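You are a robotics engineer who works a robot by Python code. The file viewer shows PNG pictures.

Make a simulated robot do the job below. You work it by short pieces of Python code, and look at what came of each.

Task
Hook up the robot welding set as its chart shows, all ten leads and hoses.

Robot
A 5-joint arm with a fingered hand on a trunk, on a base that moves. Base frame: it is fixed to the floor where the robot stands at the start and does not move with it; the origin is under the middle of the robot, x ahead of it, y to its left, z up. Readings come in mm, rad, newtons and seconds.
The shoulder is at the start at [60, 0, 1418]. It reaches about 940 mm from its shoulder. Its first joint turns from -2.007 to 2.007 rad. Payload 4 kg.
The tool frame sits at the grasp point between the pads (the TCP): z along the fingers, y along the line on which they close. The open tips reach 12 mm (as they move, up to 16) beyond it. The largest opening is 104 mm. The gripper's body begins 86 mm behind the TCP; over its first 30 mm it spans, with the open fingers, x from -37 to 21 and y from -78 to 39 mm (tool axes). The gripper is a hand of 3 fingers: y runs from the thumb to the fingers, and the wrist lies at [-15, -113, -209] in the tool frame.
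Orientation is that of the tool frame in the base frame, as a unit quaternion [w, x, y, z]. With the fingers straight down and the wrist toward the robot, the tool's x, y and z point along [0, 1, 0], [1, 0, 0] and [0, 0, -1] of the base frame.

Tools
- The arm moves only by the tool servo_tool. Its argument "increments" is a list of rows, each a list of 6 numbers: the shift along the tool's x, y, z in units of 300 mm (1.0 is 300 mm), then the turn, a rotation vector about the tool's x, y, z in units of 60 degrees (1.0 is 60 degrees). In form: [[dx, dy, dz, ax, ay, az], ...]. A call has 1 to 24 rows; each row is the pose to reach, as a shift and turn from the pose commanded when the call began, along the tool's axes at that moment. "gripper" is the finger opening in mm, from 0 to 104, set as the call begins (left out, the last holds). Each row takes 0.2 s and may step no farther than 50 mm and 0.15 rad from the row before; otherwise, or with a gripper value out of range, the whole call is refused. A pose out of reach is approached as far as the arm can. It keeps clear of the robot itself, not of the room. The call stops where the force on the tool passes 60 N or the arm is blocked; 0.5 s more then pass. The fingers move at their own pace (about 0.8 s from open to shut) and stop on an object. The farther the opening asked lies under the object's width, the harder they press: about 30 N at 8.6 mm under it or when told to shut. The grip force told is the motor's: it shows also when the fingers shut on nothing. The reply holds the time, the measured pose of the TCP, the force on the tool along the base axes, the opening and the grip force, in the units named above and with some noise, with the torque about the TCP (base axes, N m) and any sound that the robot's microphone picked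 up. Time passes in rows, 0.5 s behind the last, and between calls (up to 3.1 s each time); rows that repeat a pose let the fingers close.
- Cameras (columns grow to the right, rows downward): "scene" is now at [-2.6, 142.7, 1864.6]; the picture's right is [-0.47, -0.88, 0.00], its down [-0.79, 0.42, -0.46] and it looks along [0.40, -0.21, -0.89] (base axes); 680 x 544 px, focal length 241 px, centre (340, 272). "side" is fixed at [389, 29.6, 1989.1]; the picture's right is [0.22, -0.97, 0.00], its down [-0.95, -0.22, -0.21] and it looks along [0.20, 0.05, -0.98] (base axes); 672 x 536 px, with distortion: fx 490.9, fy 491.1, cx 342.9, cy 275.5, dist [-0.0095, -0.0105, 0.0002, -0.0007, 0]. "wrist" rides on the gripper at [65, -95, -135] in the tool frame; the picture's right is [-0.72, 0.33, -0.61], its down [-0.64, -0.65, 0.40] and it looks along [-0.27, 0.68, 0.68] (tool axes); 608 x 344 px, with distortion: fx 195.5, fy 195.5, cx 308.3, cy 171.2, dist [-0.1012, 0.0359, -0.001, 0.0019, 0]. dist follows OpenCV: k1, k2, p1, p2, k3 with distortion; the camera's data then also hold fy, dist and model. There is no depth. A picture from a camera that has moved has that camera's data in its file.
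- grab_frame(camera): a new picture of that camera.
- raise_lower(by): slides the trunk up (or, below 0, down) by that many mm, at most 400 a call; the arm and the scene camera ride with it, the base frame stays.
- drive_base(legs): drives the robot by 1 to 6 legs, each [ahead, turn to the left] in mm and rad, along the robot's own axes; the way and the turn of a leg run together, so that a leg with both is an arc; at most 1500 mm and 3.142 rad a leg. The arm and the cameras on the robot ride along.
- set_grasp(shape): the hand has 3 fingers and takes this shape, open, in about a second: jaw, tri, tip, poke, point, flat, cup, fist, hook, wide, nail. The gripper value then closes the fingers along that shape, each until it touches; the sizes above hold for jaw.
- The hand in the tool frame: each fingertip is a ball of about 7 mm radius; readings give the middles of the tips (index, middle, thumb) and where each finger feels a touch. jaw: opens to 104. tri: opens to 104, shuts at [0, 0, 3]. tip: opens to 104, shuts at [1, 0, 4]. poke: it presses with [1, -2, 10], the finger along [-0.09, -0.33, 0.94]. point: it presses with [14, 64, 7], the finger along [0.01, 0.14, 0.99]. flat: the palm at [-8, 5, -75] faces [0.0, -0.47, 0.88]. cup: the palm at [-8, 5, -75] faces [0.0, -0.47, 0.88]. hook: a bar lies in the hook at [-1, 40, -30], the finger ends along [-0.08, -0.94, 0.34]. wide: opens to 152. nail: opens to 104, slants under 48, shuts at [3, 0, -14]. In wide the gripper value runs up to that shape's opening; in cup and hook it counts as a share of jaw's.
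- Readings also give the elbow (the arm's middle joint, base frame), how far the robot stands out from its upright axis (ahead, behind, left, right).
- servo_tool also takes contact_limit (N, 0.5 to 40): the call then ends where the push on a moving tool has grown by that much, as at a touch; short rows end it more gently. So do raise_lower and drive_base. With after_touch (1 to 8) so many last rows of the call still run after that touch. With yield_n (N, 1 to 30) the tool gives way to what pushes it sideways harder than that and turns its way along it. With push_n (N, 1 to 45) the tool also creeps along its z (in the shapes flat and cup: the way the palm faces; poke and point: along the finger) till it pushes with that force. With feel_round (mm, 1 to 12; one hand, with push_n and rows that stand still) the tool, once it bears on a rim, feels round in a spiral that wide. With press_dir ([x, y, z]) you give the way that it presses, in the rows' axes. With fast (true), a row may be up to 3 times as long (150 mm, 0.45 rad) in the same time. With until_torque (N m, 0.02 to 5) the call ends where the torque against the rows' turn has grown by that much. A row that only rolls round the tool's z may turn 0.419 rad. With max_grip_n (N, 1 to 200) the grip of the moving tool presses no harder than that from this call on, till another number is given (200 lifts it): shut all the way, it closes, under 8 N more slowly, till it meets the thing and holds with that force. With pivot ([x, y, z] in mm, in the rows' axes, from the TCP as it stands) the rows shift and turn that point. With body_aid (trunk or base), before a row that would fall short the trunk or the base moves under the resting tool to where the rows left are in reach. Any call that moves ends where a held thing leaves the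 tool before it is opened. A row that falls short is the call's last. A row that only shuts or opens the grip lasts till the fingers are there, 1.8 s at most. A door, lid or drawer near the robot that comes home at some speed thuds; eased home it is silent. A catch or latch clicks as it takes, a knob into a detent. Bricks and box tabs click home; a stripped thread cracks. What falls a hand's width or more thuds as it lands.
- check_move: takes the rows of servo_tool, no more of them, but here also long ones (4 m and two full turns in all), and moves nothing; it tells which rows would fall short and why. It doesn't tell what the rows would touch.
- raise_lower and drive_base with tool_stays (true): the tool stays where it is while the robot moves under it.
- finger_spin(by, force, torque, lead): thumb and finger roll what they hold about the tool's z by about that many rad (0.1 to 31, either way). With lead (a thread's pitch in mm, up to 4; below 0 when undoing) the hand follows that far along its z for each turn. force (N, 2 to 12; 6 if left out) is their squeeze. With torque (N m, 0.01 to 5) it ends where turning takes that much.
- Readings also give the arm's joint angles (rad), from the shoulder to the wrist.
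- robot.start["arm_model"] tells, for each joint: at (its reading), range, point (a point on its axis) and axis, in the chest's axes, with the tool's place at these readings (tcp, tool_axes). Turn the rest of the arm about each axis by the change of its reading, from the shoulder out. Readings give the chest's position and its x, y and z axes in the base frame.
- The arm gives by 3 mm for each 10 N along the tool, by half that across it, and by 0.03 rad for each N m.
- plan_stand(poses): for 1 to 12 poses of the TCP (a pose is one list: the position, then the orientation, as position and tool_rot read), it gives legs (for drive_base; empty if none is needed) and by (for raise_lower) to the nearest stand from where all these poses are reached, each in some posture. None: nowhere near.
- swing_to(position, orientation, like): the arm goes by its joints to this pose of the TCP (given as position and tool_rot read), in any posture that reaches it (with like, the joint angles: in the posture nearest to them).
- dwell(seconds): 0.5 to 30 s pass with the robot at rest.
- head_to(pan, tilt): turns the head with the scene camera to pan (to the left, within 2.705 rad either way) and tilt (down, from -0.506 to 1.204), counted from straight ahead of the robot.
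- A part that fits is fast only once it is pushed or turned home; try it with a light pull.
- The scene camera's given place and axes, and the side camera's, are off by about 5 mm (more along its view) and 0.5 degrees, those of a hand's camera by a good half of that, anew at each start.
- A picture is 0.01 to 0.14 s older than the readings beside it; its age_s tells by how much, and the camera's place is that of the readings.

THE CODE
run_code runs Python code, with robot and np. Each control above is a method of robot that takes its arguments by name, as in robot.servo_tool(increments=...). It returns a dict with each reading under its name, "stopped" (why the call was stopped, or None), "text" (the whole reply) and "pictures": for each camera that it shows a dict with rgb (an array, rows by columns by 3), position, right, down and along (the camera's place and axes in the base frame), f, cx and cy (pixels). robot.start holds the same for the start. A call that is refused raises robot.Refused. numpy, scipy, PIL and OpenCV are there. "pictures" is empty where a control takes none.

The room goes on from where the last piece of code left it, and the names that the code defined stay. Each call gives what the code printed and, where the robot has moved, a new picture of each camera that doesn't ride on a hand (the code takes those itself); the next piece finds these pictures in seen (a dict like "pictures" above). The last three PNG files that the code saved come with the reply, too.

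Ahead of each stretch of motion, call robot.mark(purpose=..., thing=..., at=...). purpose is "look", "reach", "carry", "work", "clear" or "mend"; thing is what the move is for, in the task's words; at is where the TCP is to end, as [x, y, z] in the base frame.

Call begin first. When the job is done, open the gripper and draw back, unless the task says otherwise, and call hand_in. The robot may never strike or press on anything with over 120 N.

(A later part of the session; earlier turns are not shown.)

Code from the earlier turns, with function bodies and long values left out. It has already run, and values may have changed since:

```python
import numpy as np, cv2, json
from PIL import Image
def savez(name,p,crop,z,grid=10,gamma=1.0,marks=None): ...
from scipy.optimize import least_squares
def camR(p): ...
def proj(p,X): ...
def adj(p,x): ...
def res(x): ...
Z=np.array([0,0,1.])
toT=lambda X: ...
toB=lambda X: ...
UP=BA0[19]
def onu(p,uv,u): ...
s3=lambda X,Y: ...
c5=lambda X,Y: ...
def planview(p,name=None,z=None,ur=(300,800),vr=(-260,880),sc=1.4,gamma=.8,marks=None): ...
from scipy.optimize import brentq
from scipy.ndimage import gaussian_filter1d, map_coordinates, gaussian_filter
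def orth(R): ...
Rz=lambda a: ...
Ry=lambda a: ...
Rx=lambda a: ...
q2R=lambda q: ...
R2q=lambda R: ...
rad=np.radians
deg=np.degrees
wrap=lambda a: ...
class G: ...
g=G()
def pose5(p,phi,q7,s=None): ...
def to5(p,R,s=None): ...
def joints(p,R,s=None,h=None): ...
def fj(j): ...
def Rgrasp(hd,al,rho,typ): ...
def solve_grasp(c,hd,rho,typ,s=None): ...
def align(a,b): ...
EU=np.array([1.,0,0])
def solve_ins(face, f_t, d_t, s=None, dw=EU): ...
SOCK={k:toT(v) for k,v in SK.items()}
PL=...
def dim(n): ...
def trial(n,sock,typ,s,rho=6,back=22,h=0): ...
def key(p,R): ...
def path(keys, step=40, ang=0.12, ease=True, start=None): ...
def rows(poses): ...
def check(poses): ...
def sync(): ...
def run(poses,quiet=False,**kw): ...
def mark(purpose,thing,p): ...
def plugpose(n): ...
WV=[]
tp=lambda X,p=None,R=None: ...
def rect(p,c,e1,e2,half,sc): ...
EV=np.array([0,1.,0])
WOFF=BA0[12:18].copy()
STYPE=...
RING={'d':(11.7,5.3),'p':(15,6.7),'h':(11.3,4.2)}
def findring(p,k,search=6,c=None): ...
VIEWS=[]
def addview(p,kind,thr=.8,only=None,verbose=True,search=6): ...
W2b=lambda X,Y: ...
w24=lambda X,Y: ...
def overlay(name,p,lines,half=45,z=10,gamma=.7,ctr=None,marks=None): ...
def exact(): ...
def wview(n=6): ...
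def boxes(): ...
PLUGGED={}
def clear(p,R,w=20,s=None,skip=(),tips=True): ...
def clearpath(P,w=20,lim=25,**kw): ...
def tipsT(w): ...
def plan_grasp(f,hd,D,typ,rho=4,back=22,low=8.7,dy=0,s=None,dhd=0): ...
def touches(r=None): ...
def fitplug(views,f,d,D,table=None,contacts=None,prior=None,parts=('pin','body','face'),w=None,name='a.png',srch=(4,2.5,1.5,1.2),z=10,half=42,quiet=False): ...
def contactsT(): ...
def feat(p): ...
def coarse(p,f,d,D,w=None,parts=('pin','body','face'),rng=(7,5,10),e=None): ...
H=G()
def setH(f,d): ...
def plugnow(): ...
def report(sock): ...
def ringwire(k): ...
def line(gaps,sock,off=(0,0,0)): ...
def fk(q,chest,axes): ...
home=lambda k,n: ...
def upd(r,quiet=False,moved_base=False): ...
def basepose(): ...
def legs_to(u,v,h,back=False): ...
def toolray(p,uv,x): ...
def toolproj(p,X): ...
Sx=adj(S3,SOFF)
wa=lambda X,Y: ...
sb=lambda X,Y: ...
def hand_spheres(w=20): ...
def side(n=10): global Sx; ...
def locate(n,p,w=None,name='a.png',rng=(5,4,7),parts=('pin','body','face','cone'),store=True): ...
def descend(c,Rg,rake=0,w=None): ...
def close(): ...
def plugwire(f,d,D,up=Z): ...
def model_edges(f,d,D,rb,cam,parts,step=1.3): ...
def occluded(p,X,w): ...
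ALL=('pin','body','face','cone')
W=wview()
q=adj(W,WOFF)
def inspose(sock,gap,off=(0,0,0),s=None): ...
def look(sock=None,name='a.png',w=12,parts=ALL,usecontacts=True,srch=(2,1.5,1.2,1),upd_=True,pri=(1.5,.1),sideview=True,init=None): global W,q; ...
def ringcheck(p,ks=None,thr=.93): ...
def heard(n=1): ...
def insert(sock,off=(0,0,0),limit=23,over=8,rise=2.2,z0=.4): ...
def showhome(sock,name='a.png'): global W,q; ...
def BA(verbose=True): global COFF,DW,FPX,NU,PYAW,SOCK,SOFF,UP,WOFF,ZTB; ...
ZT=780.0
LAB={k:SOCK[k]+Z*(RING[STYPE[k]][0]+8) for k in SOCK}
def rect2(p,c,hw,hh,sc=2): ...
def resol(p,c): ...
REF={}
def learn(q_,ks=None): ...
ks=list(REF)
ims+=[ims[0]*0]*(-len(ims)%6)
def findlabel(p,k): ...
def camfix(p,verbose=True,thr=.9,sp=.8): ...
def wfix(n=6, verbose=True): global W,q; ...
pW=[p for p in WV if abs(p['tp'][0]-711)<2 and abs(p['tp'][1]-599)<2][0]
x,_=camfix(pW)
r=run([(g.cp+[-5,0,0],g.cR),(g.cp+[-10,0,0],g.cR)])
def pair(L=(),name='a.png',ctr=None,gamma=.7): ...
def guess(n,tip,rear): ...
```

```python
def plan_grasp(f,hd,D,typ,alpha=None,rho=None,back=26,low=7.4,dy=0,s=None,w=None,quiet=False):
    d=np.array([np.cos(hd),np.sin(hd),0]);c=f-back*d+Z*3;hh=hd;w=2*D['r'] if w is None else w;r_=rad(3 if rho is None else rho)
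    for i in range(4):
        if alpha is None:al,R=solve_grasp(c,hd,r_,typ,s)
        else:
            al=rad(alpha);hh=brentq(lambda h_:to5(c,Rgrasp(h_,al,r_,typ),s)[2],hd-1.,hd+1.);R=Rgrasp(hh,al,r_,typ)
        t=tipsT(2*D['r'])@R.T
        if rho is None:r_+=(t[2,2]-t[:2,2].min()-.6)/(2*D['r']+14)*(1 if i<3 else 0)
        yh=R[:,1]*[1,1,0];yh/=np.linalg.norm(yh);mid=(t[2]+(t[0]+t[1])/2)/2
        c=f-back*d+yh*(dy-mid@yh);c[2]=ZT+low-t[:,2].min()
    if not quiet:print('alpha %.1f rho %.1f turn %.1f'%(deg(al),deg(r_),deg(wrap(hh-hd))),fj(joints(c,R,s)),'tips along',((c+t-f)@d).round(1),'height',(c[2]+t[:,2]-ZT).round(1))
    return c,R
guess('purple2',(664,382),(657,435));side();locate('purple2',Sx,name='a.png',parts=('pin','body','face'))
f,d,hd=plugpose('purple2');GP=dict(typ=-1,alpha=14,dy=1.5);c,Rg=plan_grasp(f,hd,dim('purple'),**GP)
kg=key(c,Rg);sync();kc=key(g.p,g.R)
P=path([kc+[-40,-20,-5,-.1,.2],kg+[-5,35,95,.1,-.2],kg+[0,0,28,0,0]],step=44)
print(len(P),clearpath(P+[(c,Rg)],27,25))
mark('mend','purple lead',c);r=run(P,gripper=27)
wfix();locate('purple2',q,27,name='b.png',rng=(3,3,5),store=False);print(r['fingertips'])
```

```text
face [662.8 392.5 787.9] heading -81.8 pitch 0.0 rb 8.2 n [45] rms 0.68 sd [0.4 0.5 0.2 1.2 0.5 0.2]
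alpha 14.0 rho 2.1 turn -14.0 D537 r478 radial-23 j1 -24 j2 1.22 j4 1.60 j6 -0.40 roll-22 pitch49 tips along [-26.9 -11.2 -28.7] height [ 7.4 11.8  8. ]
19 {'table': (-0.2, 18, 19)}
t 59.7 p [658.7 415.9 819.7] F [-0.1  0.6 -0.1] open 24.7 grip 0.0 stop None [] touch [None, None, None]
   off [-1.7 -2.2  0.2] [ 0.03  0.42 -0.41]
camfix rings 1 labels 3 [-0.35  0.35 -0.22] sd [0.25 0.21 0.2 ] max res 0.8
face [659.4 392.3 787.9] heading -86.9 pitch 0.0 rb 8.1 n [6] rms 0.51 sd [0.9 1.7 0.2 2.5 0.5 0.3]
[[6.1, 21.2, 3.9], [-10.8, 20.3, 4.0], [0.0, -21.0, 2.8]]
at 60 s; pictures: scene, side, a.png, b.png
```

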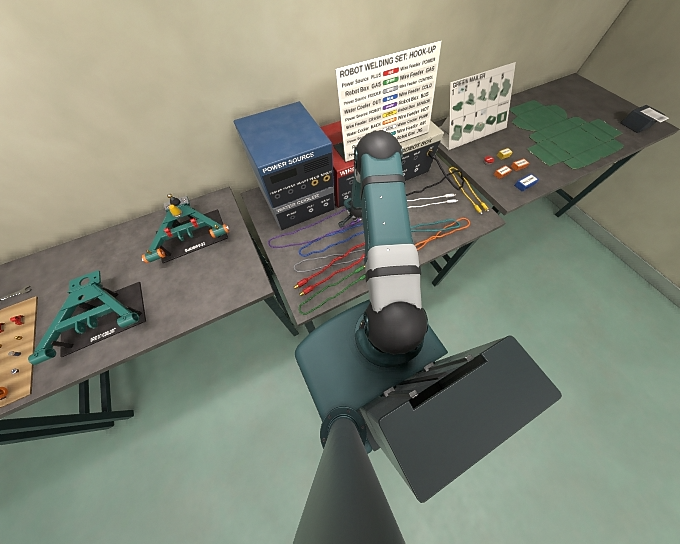

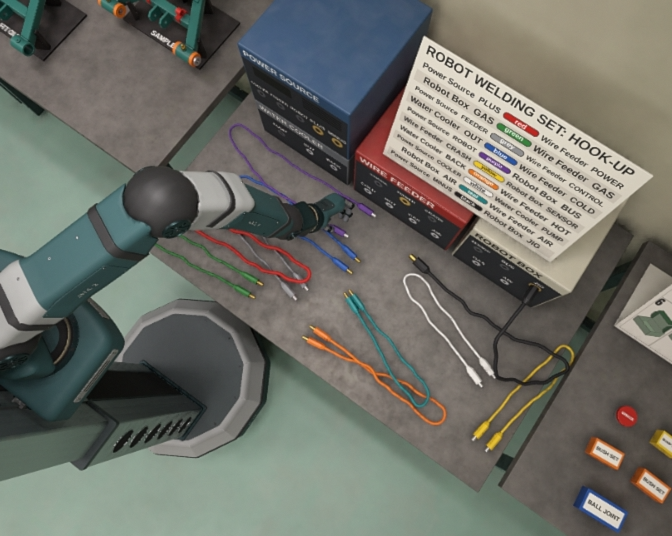

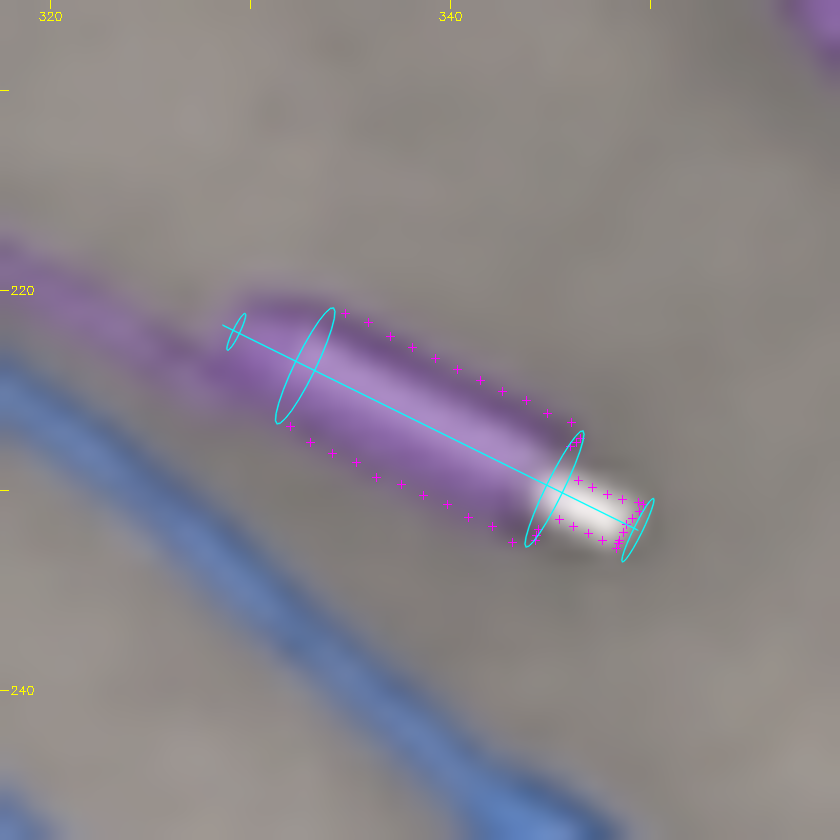

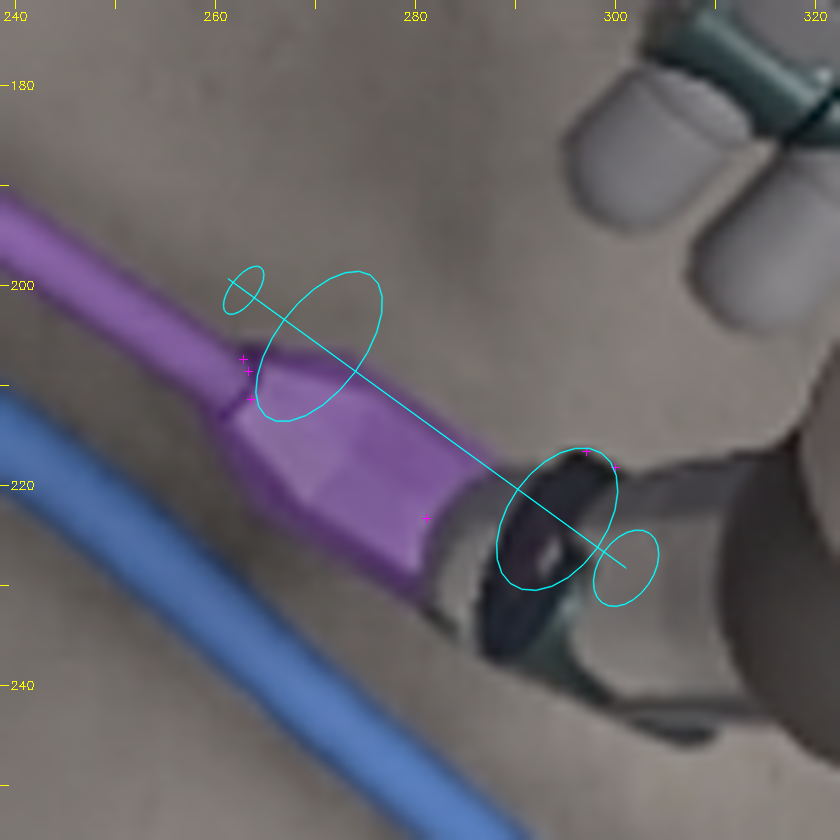

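```python
side();PL['purple2']=(654,390,-78)
f,d=locate('purple2',q,27,name=None,rng=(7,6,12))
f,d=fitplug([q,Sx],f,d,dim('purple'),table=.5,w=27,srch=(1.5,1.2,1),parts=ALL);PL['purple2']=(f[0],f[1],deg(np.arctan2(d[1],d[0])))
planview(Sx,'b.png',ur=(560,780),vr=(280,620),sc=3.5)
savez('c.png',W,(150,100,400,300),4,grid=20,gamma=.7)
```

```text
face [651.7 390.9 787.9] heading -85.9 pitch 0.0 rb 8.3 n [36] rms 0.35 sd [0.4 0.4 0.2 0.8 0.5 0.1]
face [652.4 389.9 787.7] heading -85.1 pitch 0.2 rb 8.3 n [36, 40] rms 0.72 sd [0.3 0.4 0.4 0.8 1.  0.1]
at 60 s; pictures: a.png, b.png, c.png
```

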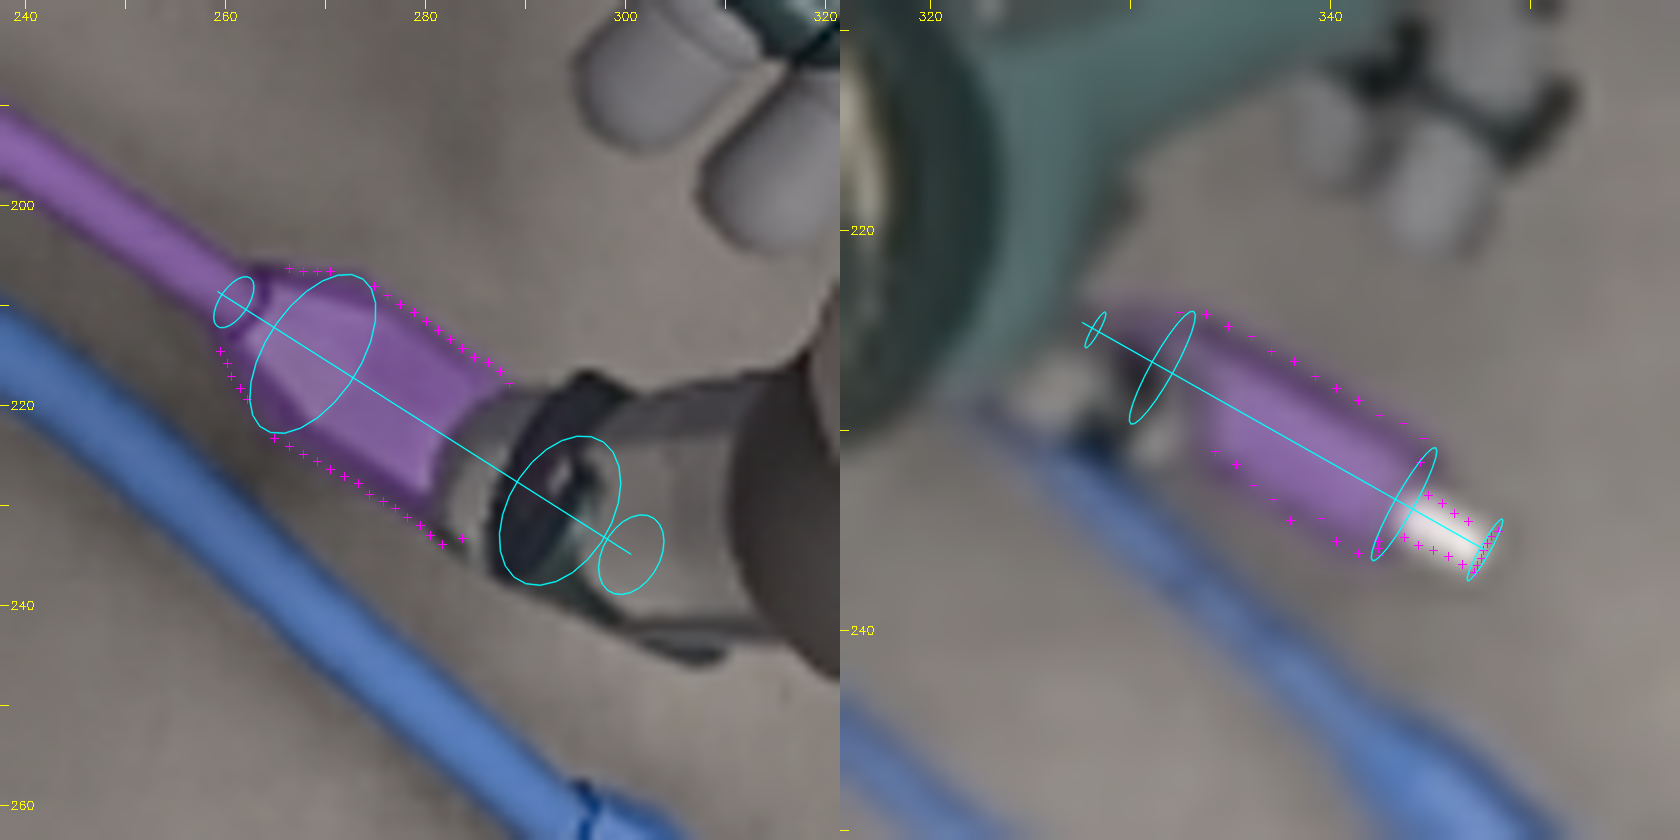

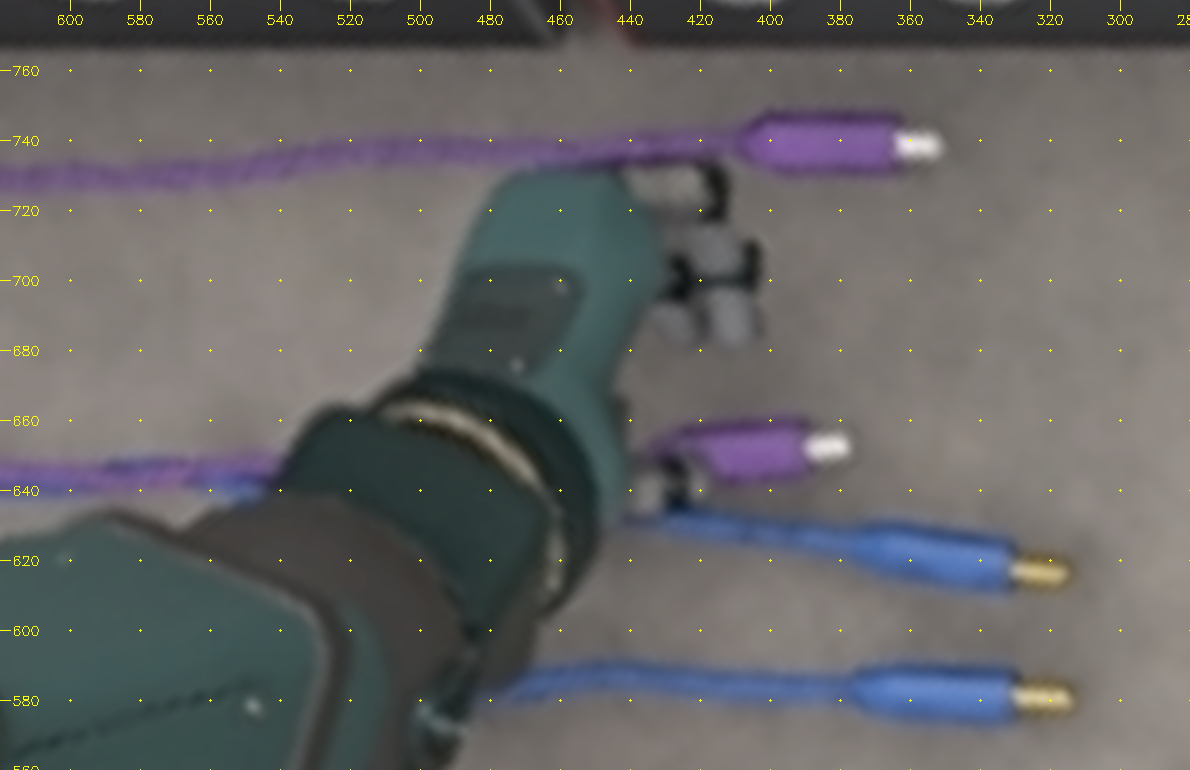

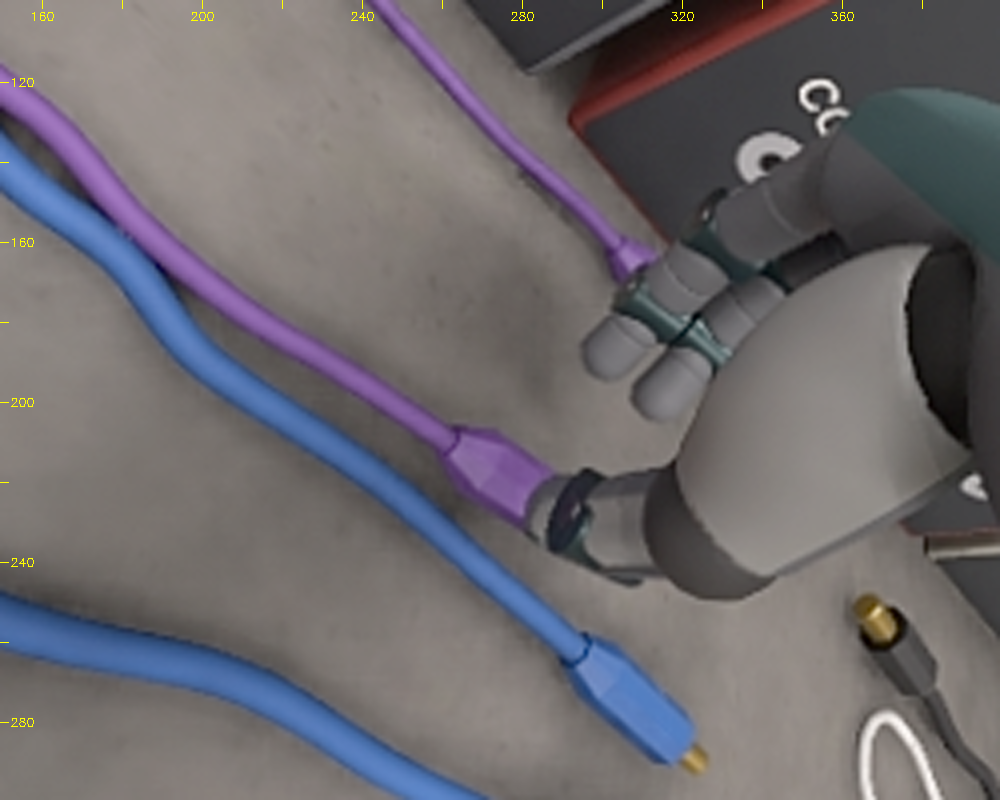

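```python
def descend(c,Rg,rake=0,w=None,top=13):
    sync();yh=Rg[:,1]*[1,1,0];yh/=np.linalg.norm(yh);k=key(c,Rg)
    pr=[(0,top),(.15,7),(.55,4.8),(1,0)] if rake else [(0,top),(0,4),(0,0)]
    ks=[k+np.r_[-yh*rake*a+Z*b,0,0] for a,b in pr]
    P=[(k_[:3],pose5(k_[:3],k_[3],k_[4])) for k_ in ks]
    P=path([ks[0]+[0,0,3,0,0]],step=20,ease=False)[:]+P[1:] if np.linalg.norm(g.p-ks[0][:3])>8 else P
    return run(P,**({} if w is None else {'gripper':w}))
def close(dz=None):
    if dz is None:dz=float(np.clip((g.F[2]-3.5)*.45,-1.5,3))
    p_=g.cp+Z*dz;r=run([(p_,g.cR)]*3,gripper=0);print('tips',r['fingertips']);return r
def held(n,f0,d0,name='a.png',rng=(6,4,10),w=10,table=.8):
    H.n=n;wfix();side();D=dim(n);p_=q
    f1,d1=coarse(p_,f0,d0,D,w,ALL,rng)
    f,d=fitplug([q,Sx],f1,d1,D,table=table,contacts=contactsT(),w=w,srch=(2,1.5,1.2,1),parts=ALL,name=name);setH(f,d)
    print('in hand',H.f.round(1),H.d.round(3),'contact radii',[np.linalg.norm(np.cross(c_-f,d)).round(1) for c_ in contactsT()],'heights',[(c_[2]-ZT).round(1) for c_ in contactsT()],'along',[((c_-f)@d).round(1) for c_ in contactsT()])
    return f,d
def expect(c,Rg,back,D):
    # where the plug lies once the fingers have centred it
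    x=Rg[:,0]*[1,1,0];x/=np.linalg.norm(x);zf=Rg[:,2]@x;d=x*np.sign(zf);f=c+back*d;f[2]=ZT+D['r'];return f,d
f,d,hd=plugpose('purple2');c,Rg=plan_grasp(f,hd,dim('purple'),-1,alpha=14,dy=4.5,back=27)
r=descend(c,Rg,-8)
if g.F[2]<10:
    close();held('purple2',*expect(g.p,g.R,27,dim('purple')))
```

```text
alpha 14.0 rho 2.1 turn -11.1 D532 r473 radial-23 j1 -24 j2 1.22 j4 1.62 j6 -0.42 roll-22 pitch49 tips along [-28.2 -12.3 -28.5] height [ 7.4 11.8  8. ]
t 60.9 p [659.6 414.4 799.7] F [-4.   6.  18.4] open 29.1 grip 0.1 stop None [] touch [None, None, None]
   off [-2.8 -1.1  8.2] [ 0.15  0.54 -0.26]
at 61 s; pictures: scene, side
```

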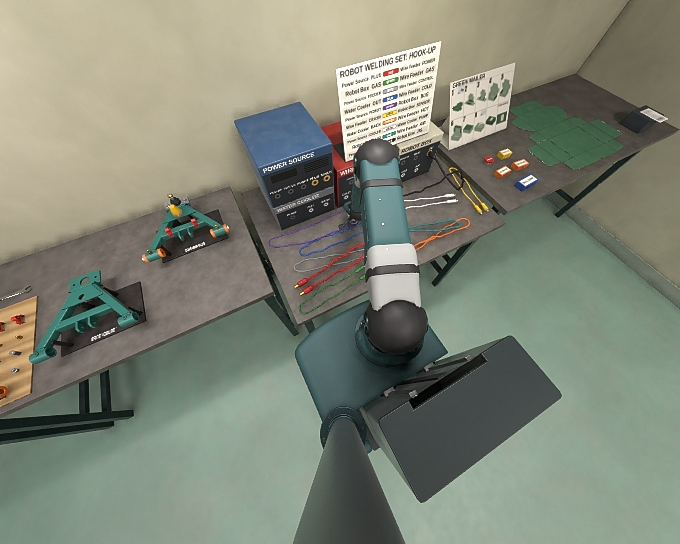

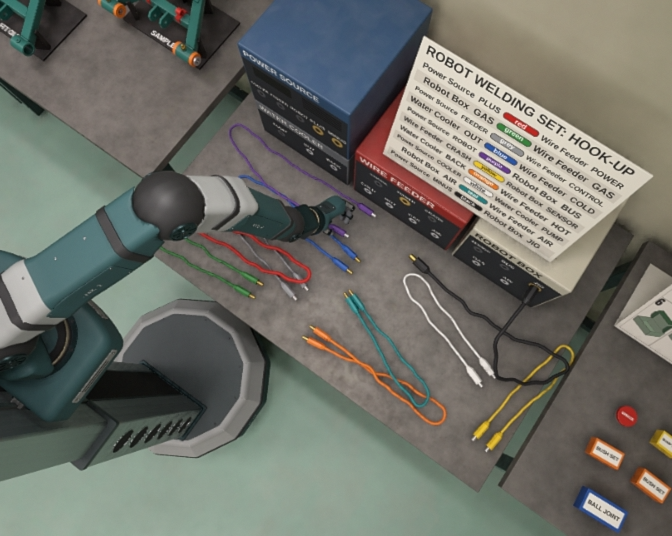

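```python
print(g.r['text']);wfix();side()
H.f,H.d=np.array([-24,0,12.]),np.array([-.97,0,.24]);pair(name='a.png')
print(g.p,[((g.p+g.R@c_)-[0,0,ZT]).round(1) for c_ in g.r['fingertips']],toT(g.r['wrist_torque']))
savez('c.png',W,(200,140,380,290),6,grid=20,gamma=.6)
```

```text
t: 60.9
position: [768.7, 134.4, 797.1]
tool_rot: [0.073, 0.854, 0.507, -0.096]
ft_force: [-1.4, 7.1, 18.4]
wrist_torque: [0.33, 0.47, -0.13]
gripper_width: 29.1
finger_force: 0.1
shape: jaw
fingertips: [[6.1, 21.2, 3.9], [-10.8, 20.3, 4.0], [0.6, -24.3, 2.8]]
joint angles: [0.419, 1.215, 0.0, 1.592, 0.0, -0.374, -0.374]
elbow: [574.3, 327.2, 1322.7]
joints allow a turn about the tool's z of: [0.0, 0.0]
trunk travel left (down, up): [-753.0, 237.0]
robot x, y, heading: [288.4, 589.0, -0.373]
stands out: [672.0, 286.0, 326.0, 326.0]
chest position: [284.9, 588.2, 1239.7]
chest axes: [[0.9312, -0.3645, 0.0015], [0.3645, 0.9312, -0.001], [-0.001, 0.0015, 1.0]]
head pan, tilt: [-0.489, 1.098]
camfix rings 2 labels 3 [-1.48 -0.89  0.64] sd [0.2  0.19 0.18] max res 0.7
[660.252 415.544 798.416] [array([682. , 418.2,  13.7]), array([679.2, 402. ,  17.7]), array([636.2, 418.1,  14.9])] [ 0.128  0.56  -0.13 ]
at 61 s; pictures: a.png, c.png
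```

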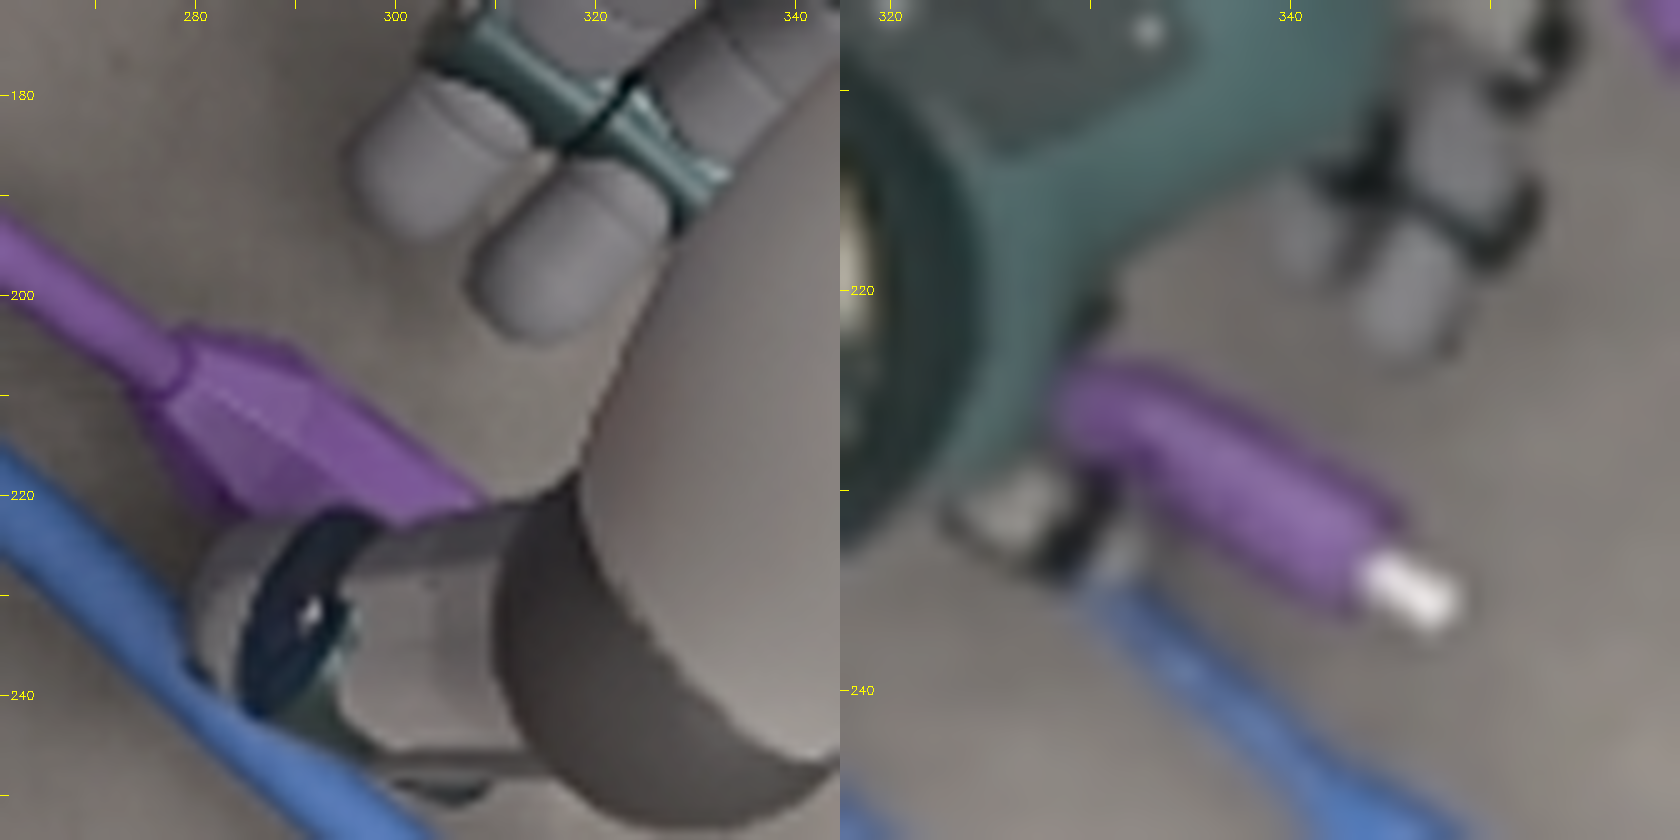

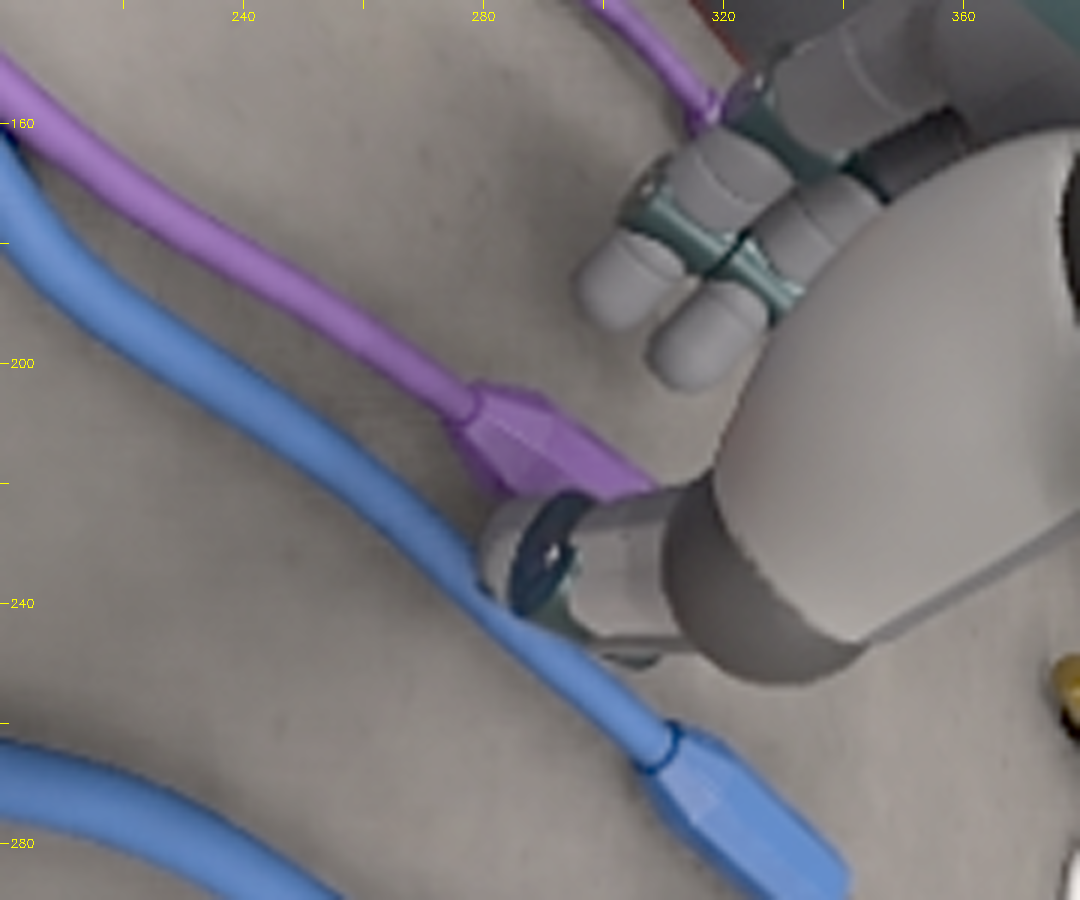

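```python
yh=Rg[:,1]*[1,1,0];yh/=np.linalg.norm(yh);c0=g.cp.copy();mark('mend','purple lead',c0+yh*12)
r=run([(c0+yh*a+Z*b,g.cR) for a,b in((-1,8.5),(4,8),(9,5),(12,1.5),(12,0))])
if g.F[2]<10:
    close();held('purple2',*expect(g.p,g.R,27,dim('purple')))
```

```text
t 62.2 p [674.4 413.2 794. ] F [-0.5 -0.4  6.1] open 26.0 grip 0.2 stop None [] touch [[10.1, 21.4, 12.1], None, [3.4, -25.5, 12.5]]
   off [ 0.  -1.   2.5] [ 0.12 -0.09 -0.02]
t 63.2 p [676.  413.9 795.6] F [ 3.  -0.1  4.9] open 12.1 grip 26.7 stop None ['mean force: [1.12, -0.75, 4.95]'] touch [[7.5, 9.9, 10.3], [-11.0, 7.9, 7.5], [0.9, -11.3, 2.2]]
   off [ 1.6 -0.3  2.9] [ 0.08 -0.42 -0.12]
tips [[6.2, 9.1, 4.9], [-11.5, 14.0, 4.2], [-0.2, -16.7, 2.9]]
camfix rings 1 labels 2 [-1.34 -0.35 -0.11] sd [0.18 0.17 0.17] max res 0.3
face [674.9 388.6 787.6] heading -88.3 pitch 1.1 rb 8.1 n [22, 30] rms 1.42 sd [0.4 0.5 0.6 1.3 1.7 0.1]
in hand [-23.9   1.8  13. ] [-0.965  0.135  0.224] contact radii [np.float64(13.1), np.float64(8.3), np.float64(10.6)] heights [np.float64(3.1), np.float64(10.1), np.float64(11.6)] along [np.float64(-29.8), np.float64(-12.8), np.float64(-28.1)]
at 63 s; pictures: scene, side, a.png
```

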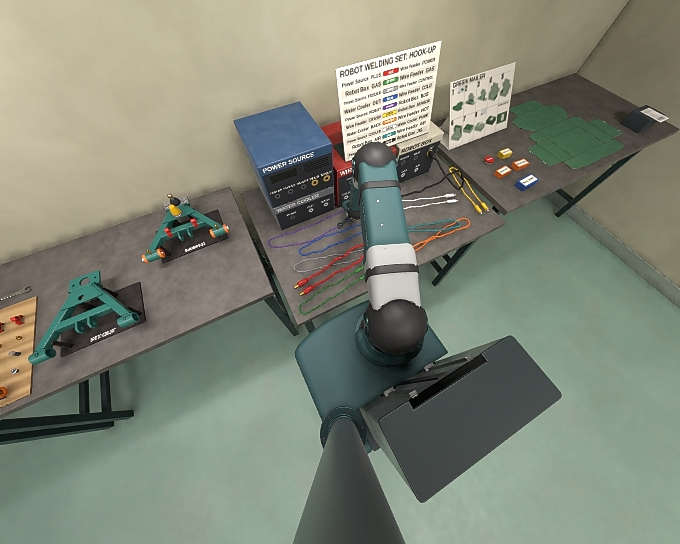

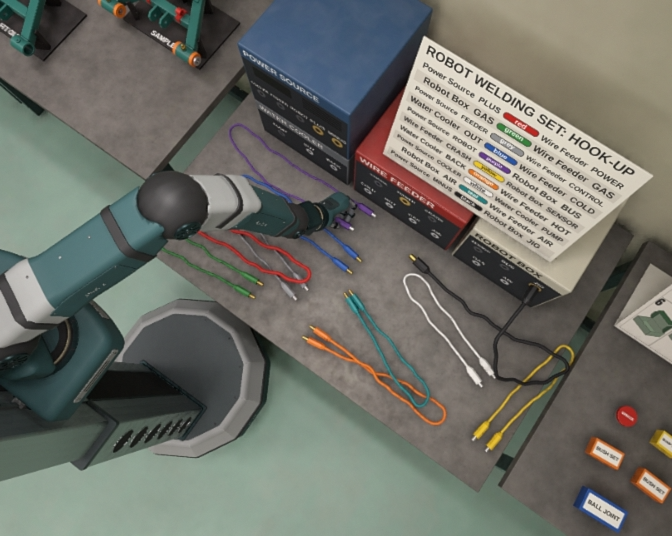

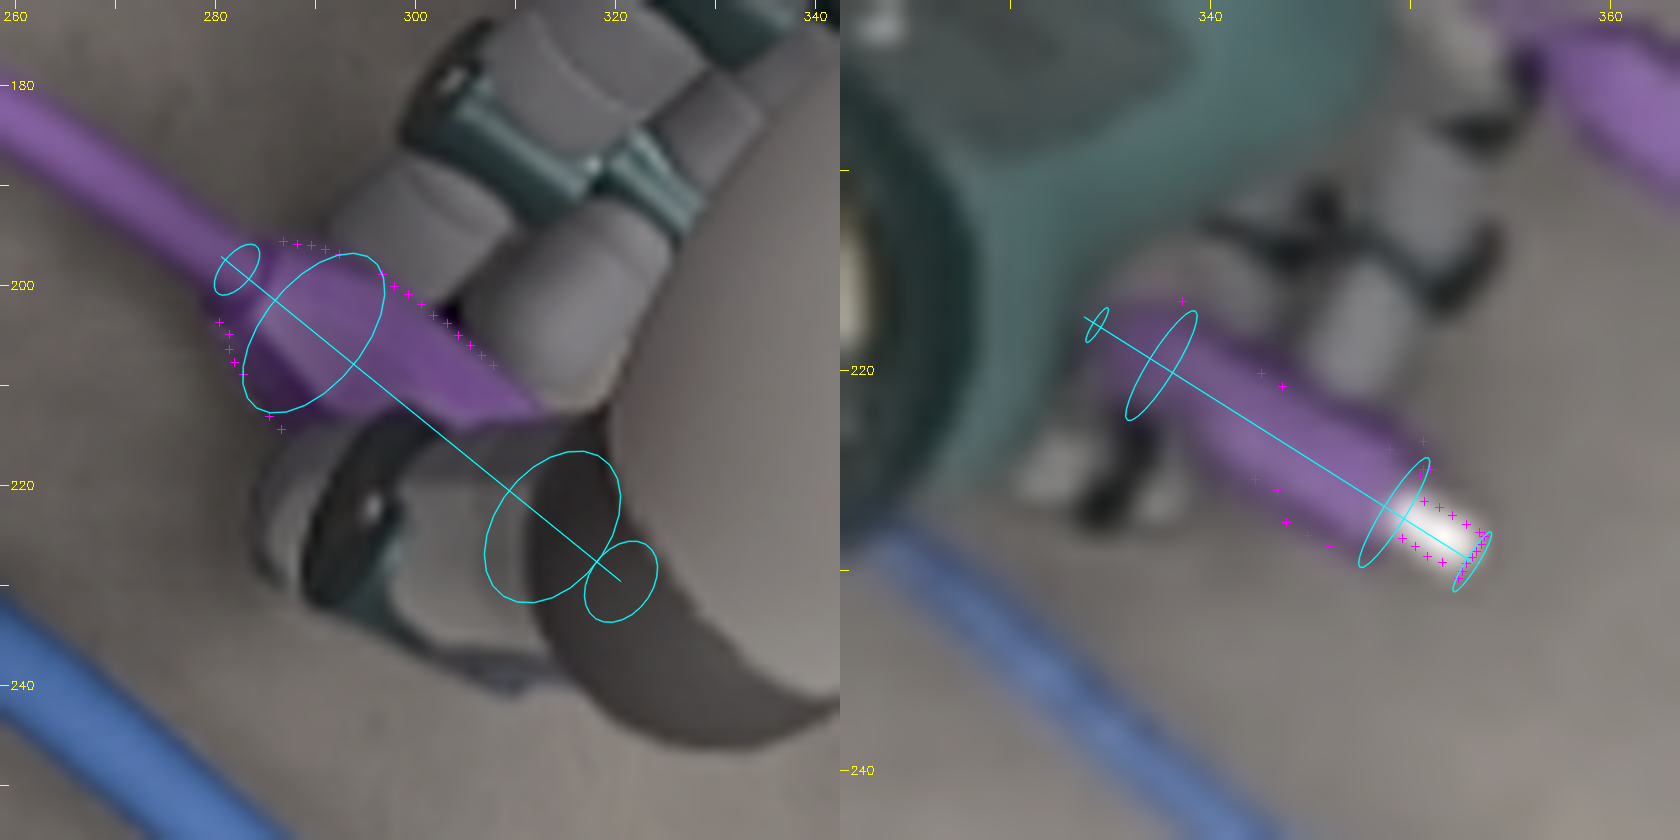

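```python
def carry(sock,via,gap=28,step=42,w=10):
    sync();kc=key(g.p,g.R);k0=key(*inspose(sock,gap));p1,R1=inspose(sock,0)
    ks=[kc+np.r_[via[0],0,0]]+[np.r_[v[:3],kc[3:]*(1-v[3])+k0[3:]*v[3]] for v in via[1:]]+[k0]
    P=path(ks,step=step);print(len(P),'final',fj(joints(p1,R1)),clearpath([(p1,R1)],w,25),'way',clearpath(P[2:],w,20),check(P)[:22])
    return P
def look(sock=None,name='a.png',w=10,parts=ALL,usecontacts=True,srch=(2,1.5,1.2,1),upd_=True,pri=(2,.15),sideview=True,init=None,fresh=True):
    if fresh:wfix();side()
    f0,d0=plugnow();D=dim(H.n)
    f1,d1=coarse(q,f0,d0,D,w,parts,(4,3,10),e=np.cross(d0,f0-toT(q['position']))) if init is None else init
    prior=lambda f,d:np.r_[(f-22*d-(f0-22*d0))/pri[0],(d-d0)/pri[1]]
    f,d=fitplug([q,Sx] if sideview else [q],f1,d1,D,contacts=contactsT() if usecontacts else None,prior=prior,w=w,srch=srch,parts=parts,name=name)
    print('  moved in hand: face',(g.R.T@(f-f0)).round(1),'axis',deg(g.R.T@(d-d0)).round(1),'contacts',[np.linalg.norm(np.cross(c_-f,d)).round(1) for c_ in contactsT()])
    if upd_:setH(f,d);print('  in hand',H.f.round(1),H.d.round(3))
    if sock:report(sock)
    return f,d
H.tilt=0;P=carry('PS_ROBOT',[(-5,0,45),(660,490,930,.55)],gap=26)
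mark('carry','purple lead',inspose('PS_ROBOT',0)[0]);r=run(P);print(r['fingertips'])
look('PS_ROBOT')
```

```text
18 final D591 r591 radial-1 j1 -2 j2 0.92 j4 1.34 j6 0.62 roll-93 pitch75 {'PS': (3.5, 11, 0)} way {} every row is in reach

t 67.8 p [713.1 598.5 987.3] F [-0.4  0.4  0. ] open 0.0 grip 20.9 stop stopped in row 18: the held thing left the tool; the commanded pose is now the measured one ['heard: thud'] touch [None, None, None]
[[5.7, 4.4, 3.9], [-11.7, 4.9, 3.1], [-1.0, -5.2, 3.0]]
camfix rings 7 labels 5 [ 1.58 -1.2  -0.31] sd [0.16 0.2  0.18] max res 0.8
face [739.9 594.1 987.2] heading -10.8 pitch -0.7 rb 8.7 n [14, 15] rms 0.84 sd [0.9 1.7 3.5 2.7 5.5 0.2]
  moved in hand: face [-1.6 -2.9 -2.6] axis [ 1.5 -8.9  6.9] contacts []
  in hand [-25.4  -1.1  10.4] [-0.939 -0.019  0.344]
tip-socket [-15.3  -2.1   3. ] face gap 27.1 yaw -10.9 pitch -0.7
at 68 s; pictures: scene, side, a.png
```

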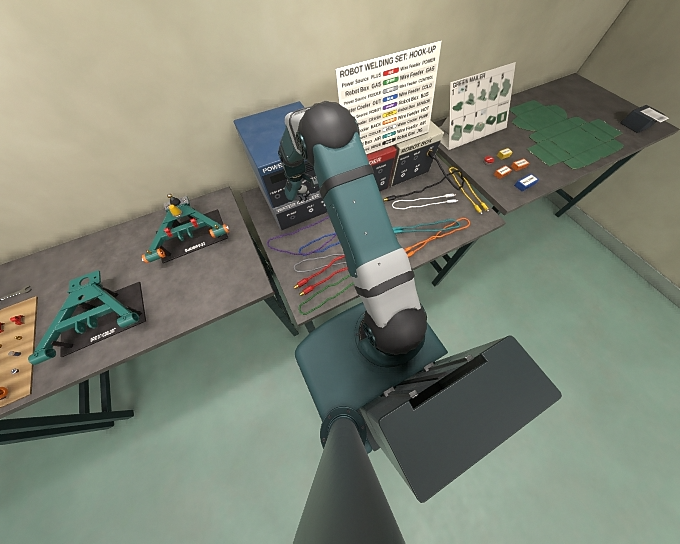

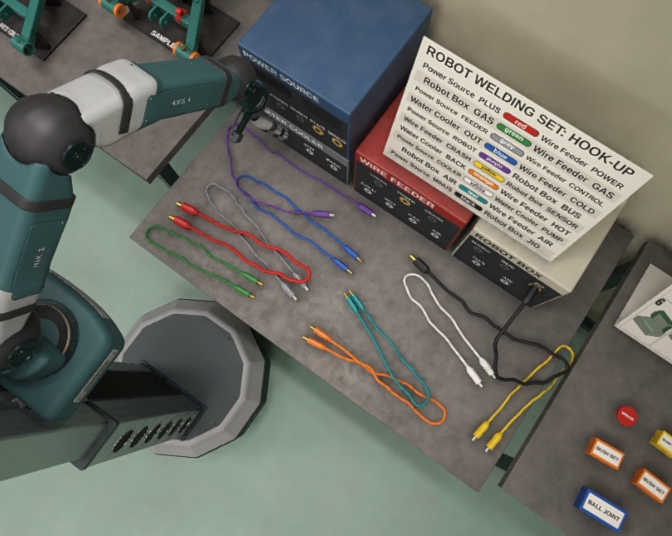

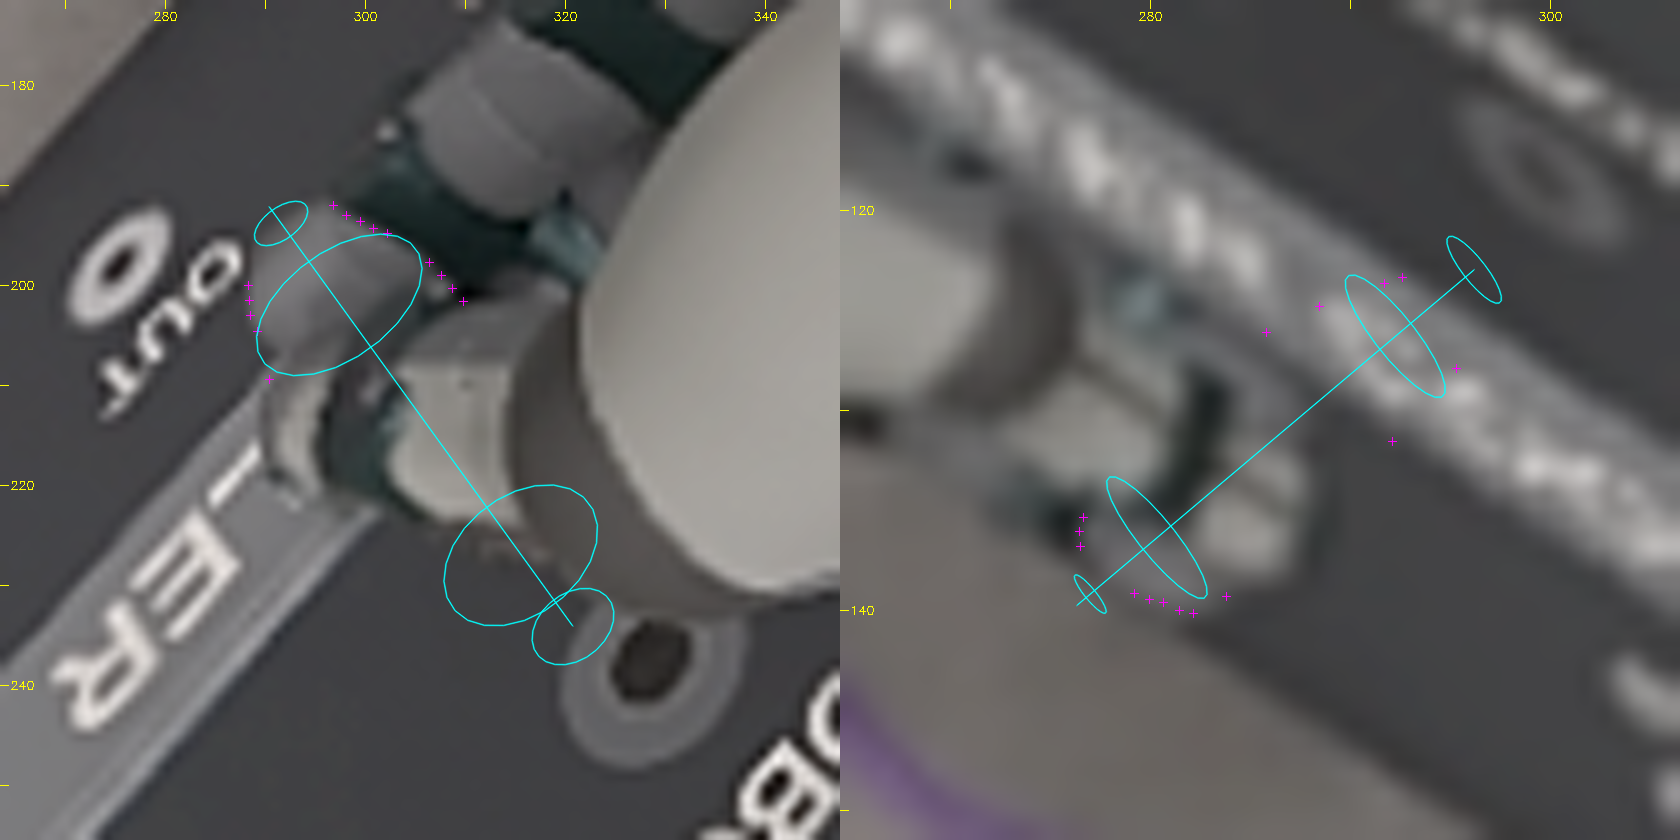

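```python
sync();kc=key(g.p,g.R);mark('mend','purple lead',[660,460,860])
r=run(path([kc+[-50,-40,-25,-.15,.35]],step=44))
r=upd(robot.set_grasp(shape='nail'));print(r['text'])
side();planview(Sx,'a.png',ur=(520,780),vr=(280,840),sc=2.6)
wfix();savez('b.png',W,(200,90,460,320),4,grid=20,gamma=.7,marks=toolproj(W,np.array(r['fingertips'])))
savez('c.png',Sx,(230,100,350,210),9,gamma=.7,marks=proj(Sx,tp(r['fingertips'])))
```

```text
t 70.0 p [662.2 559.2 962.9] F [0.5 0.4 0.6] open 0.0 grip 30.4 stop None [] touch [None, None, None]
   off [-1.  -1.1 -0.1] [-0.07 -0.06 -0.11]
t 70.9 p [662.  559.3 962.8] F [ 0.1  0.2 -0.3] open 97.0 grip 0.2 stop None [] touch [None, None, None]
t: 70.9
position: [824.5, 267.0, 961.9]
tool_rot: [0.071, 0.42, 0.851, -0.307]
ft_force: [0.2, 0.1, -0.3]
wrist_torque: [0.02, 0.0, -0.01]
gripper_width: 97.0
finger_force: 0.2
shape: nail
fingertips: [[1.5, 55.6, 3.3], [-8.5, -3.3, -46.2], [0.1, -50.2, 4.2]]
joint angles: [0.126, 0.764, 0.0, 1.772, 0.0, 0.201, -1.283]
elbow: [572.0, 437.1, 1458.0]
trunk travel left (down, up): [-753.0, 237.0]
robot x, y, heading: [288.4, 588.9, -0.373]
stands out: [658.0, 286.0, 326.0, 326.0]
chest position: [286.6, 585.6, 1239.6]
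chest axes: [[0.9311, -0.3649, -0.0001], [0.3649, 0.9311, -0.0001], [0.0001, 0.0, 1.0]]
head pan, tilt: [-0.489, 1.098]
camfix rings 6 labels 2 [ 0.79 -1.22  0.34] sd [0.22 0.28 0.18] max res 1.5
at 71 s; pictures: scene, side, a.png, b.png, c.png
```

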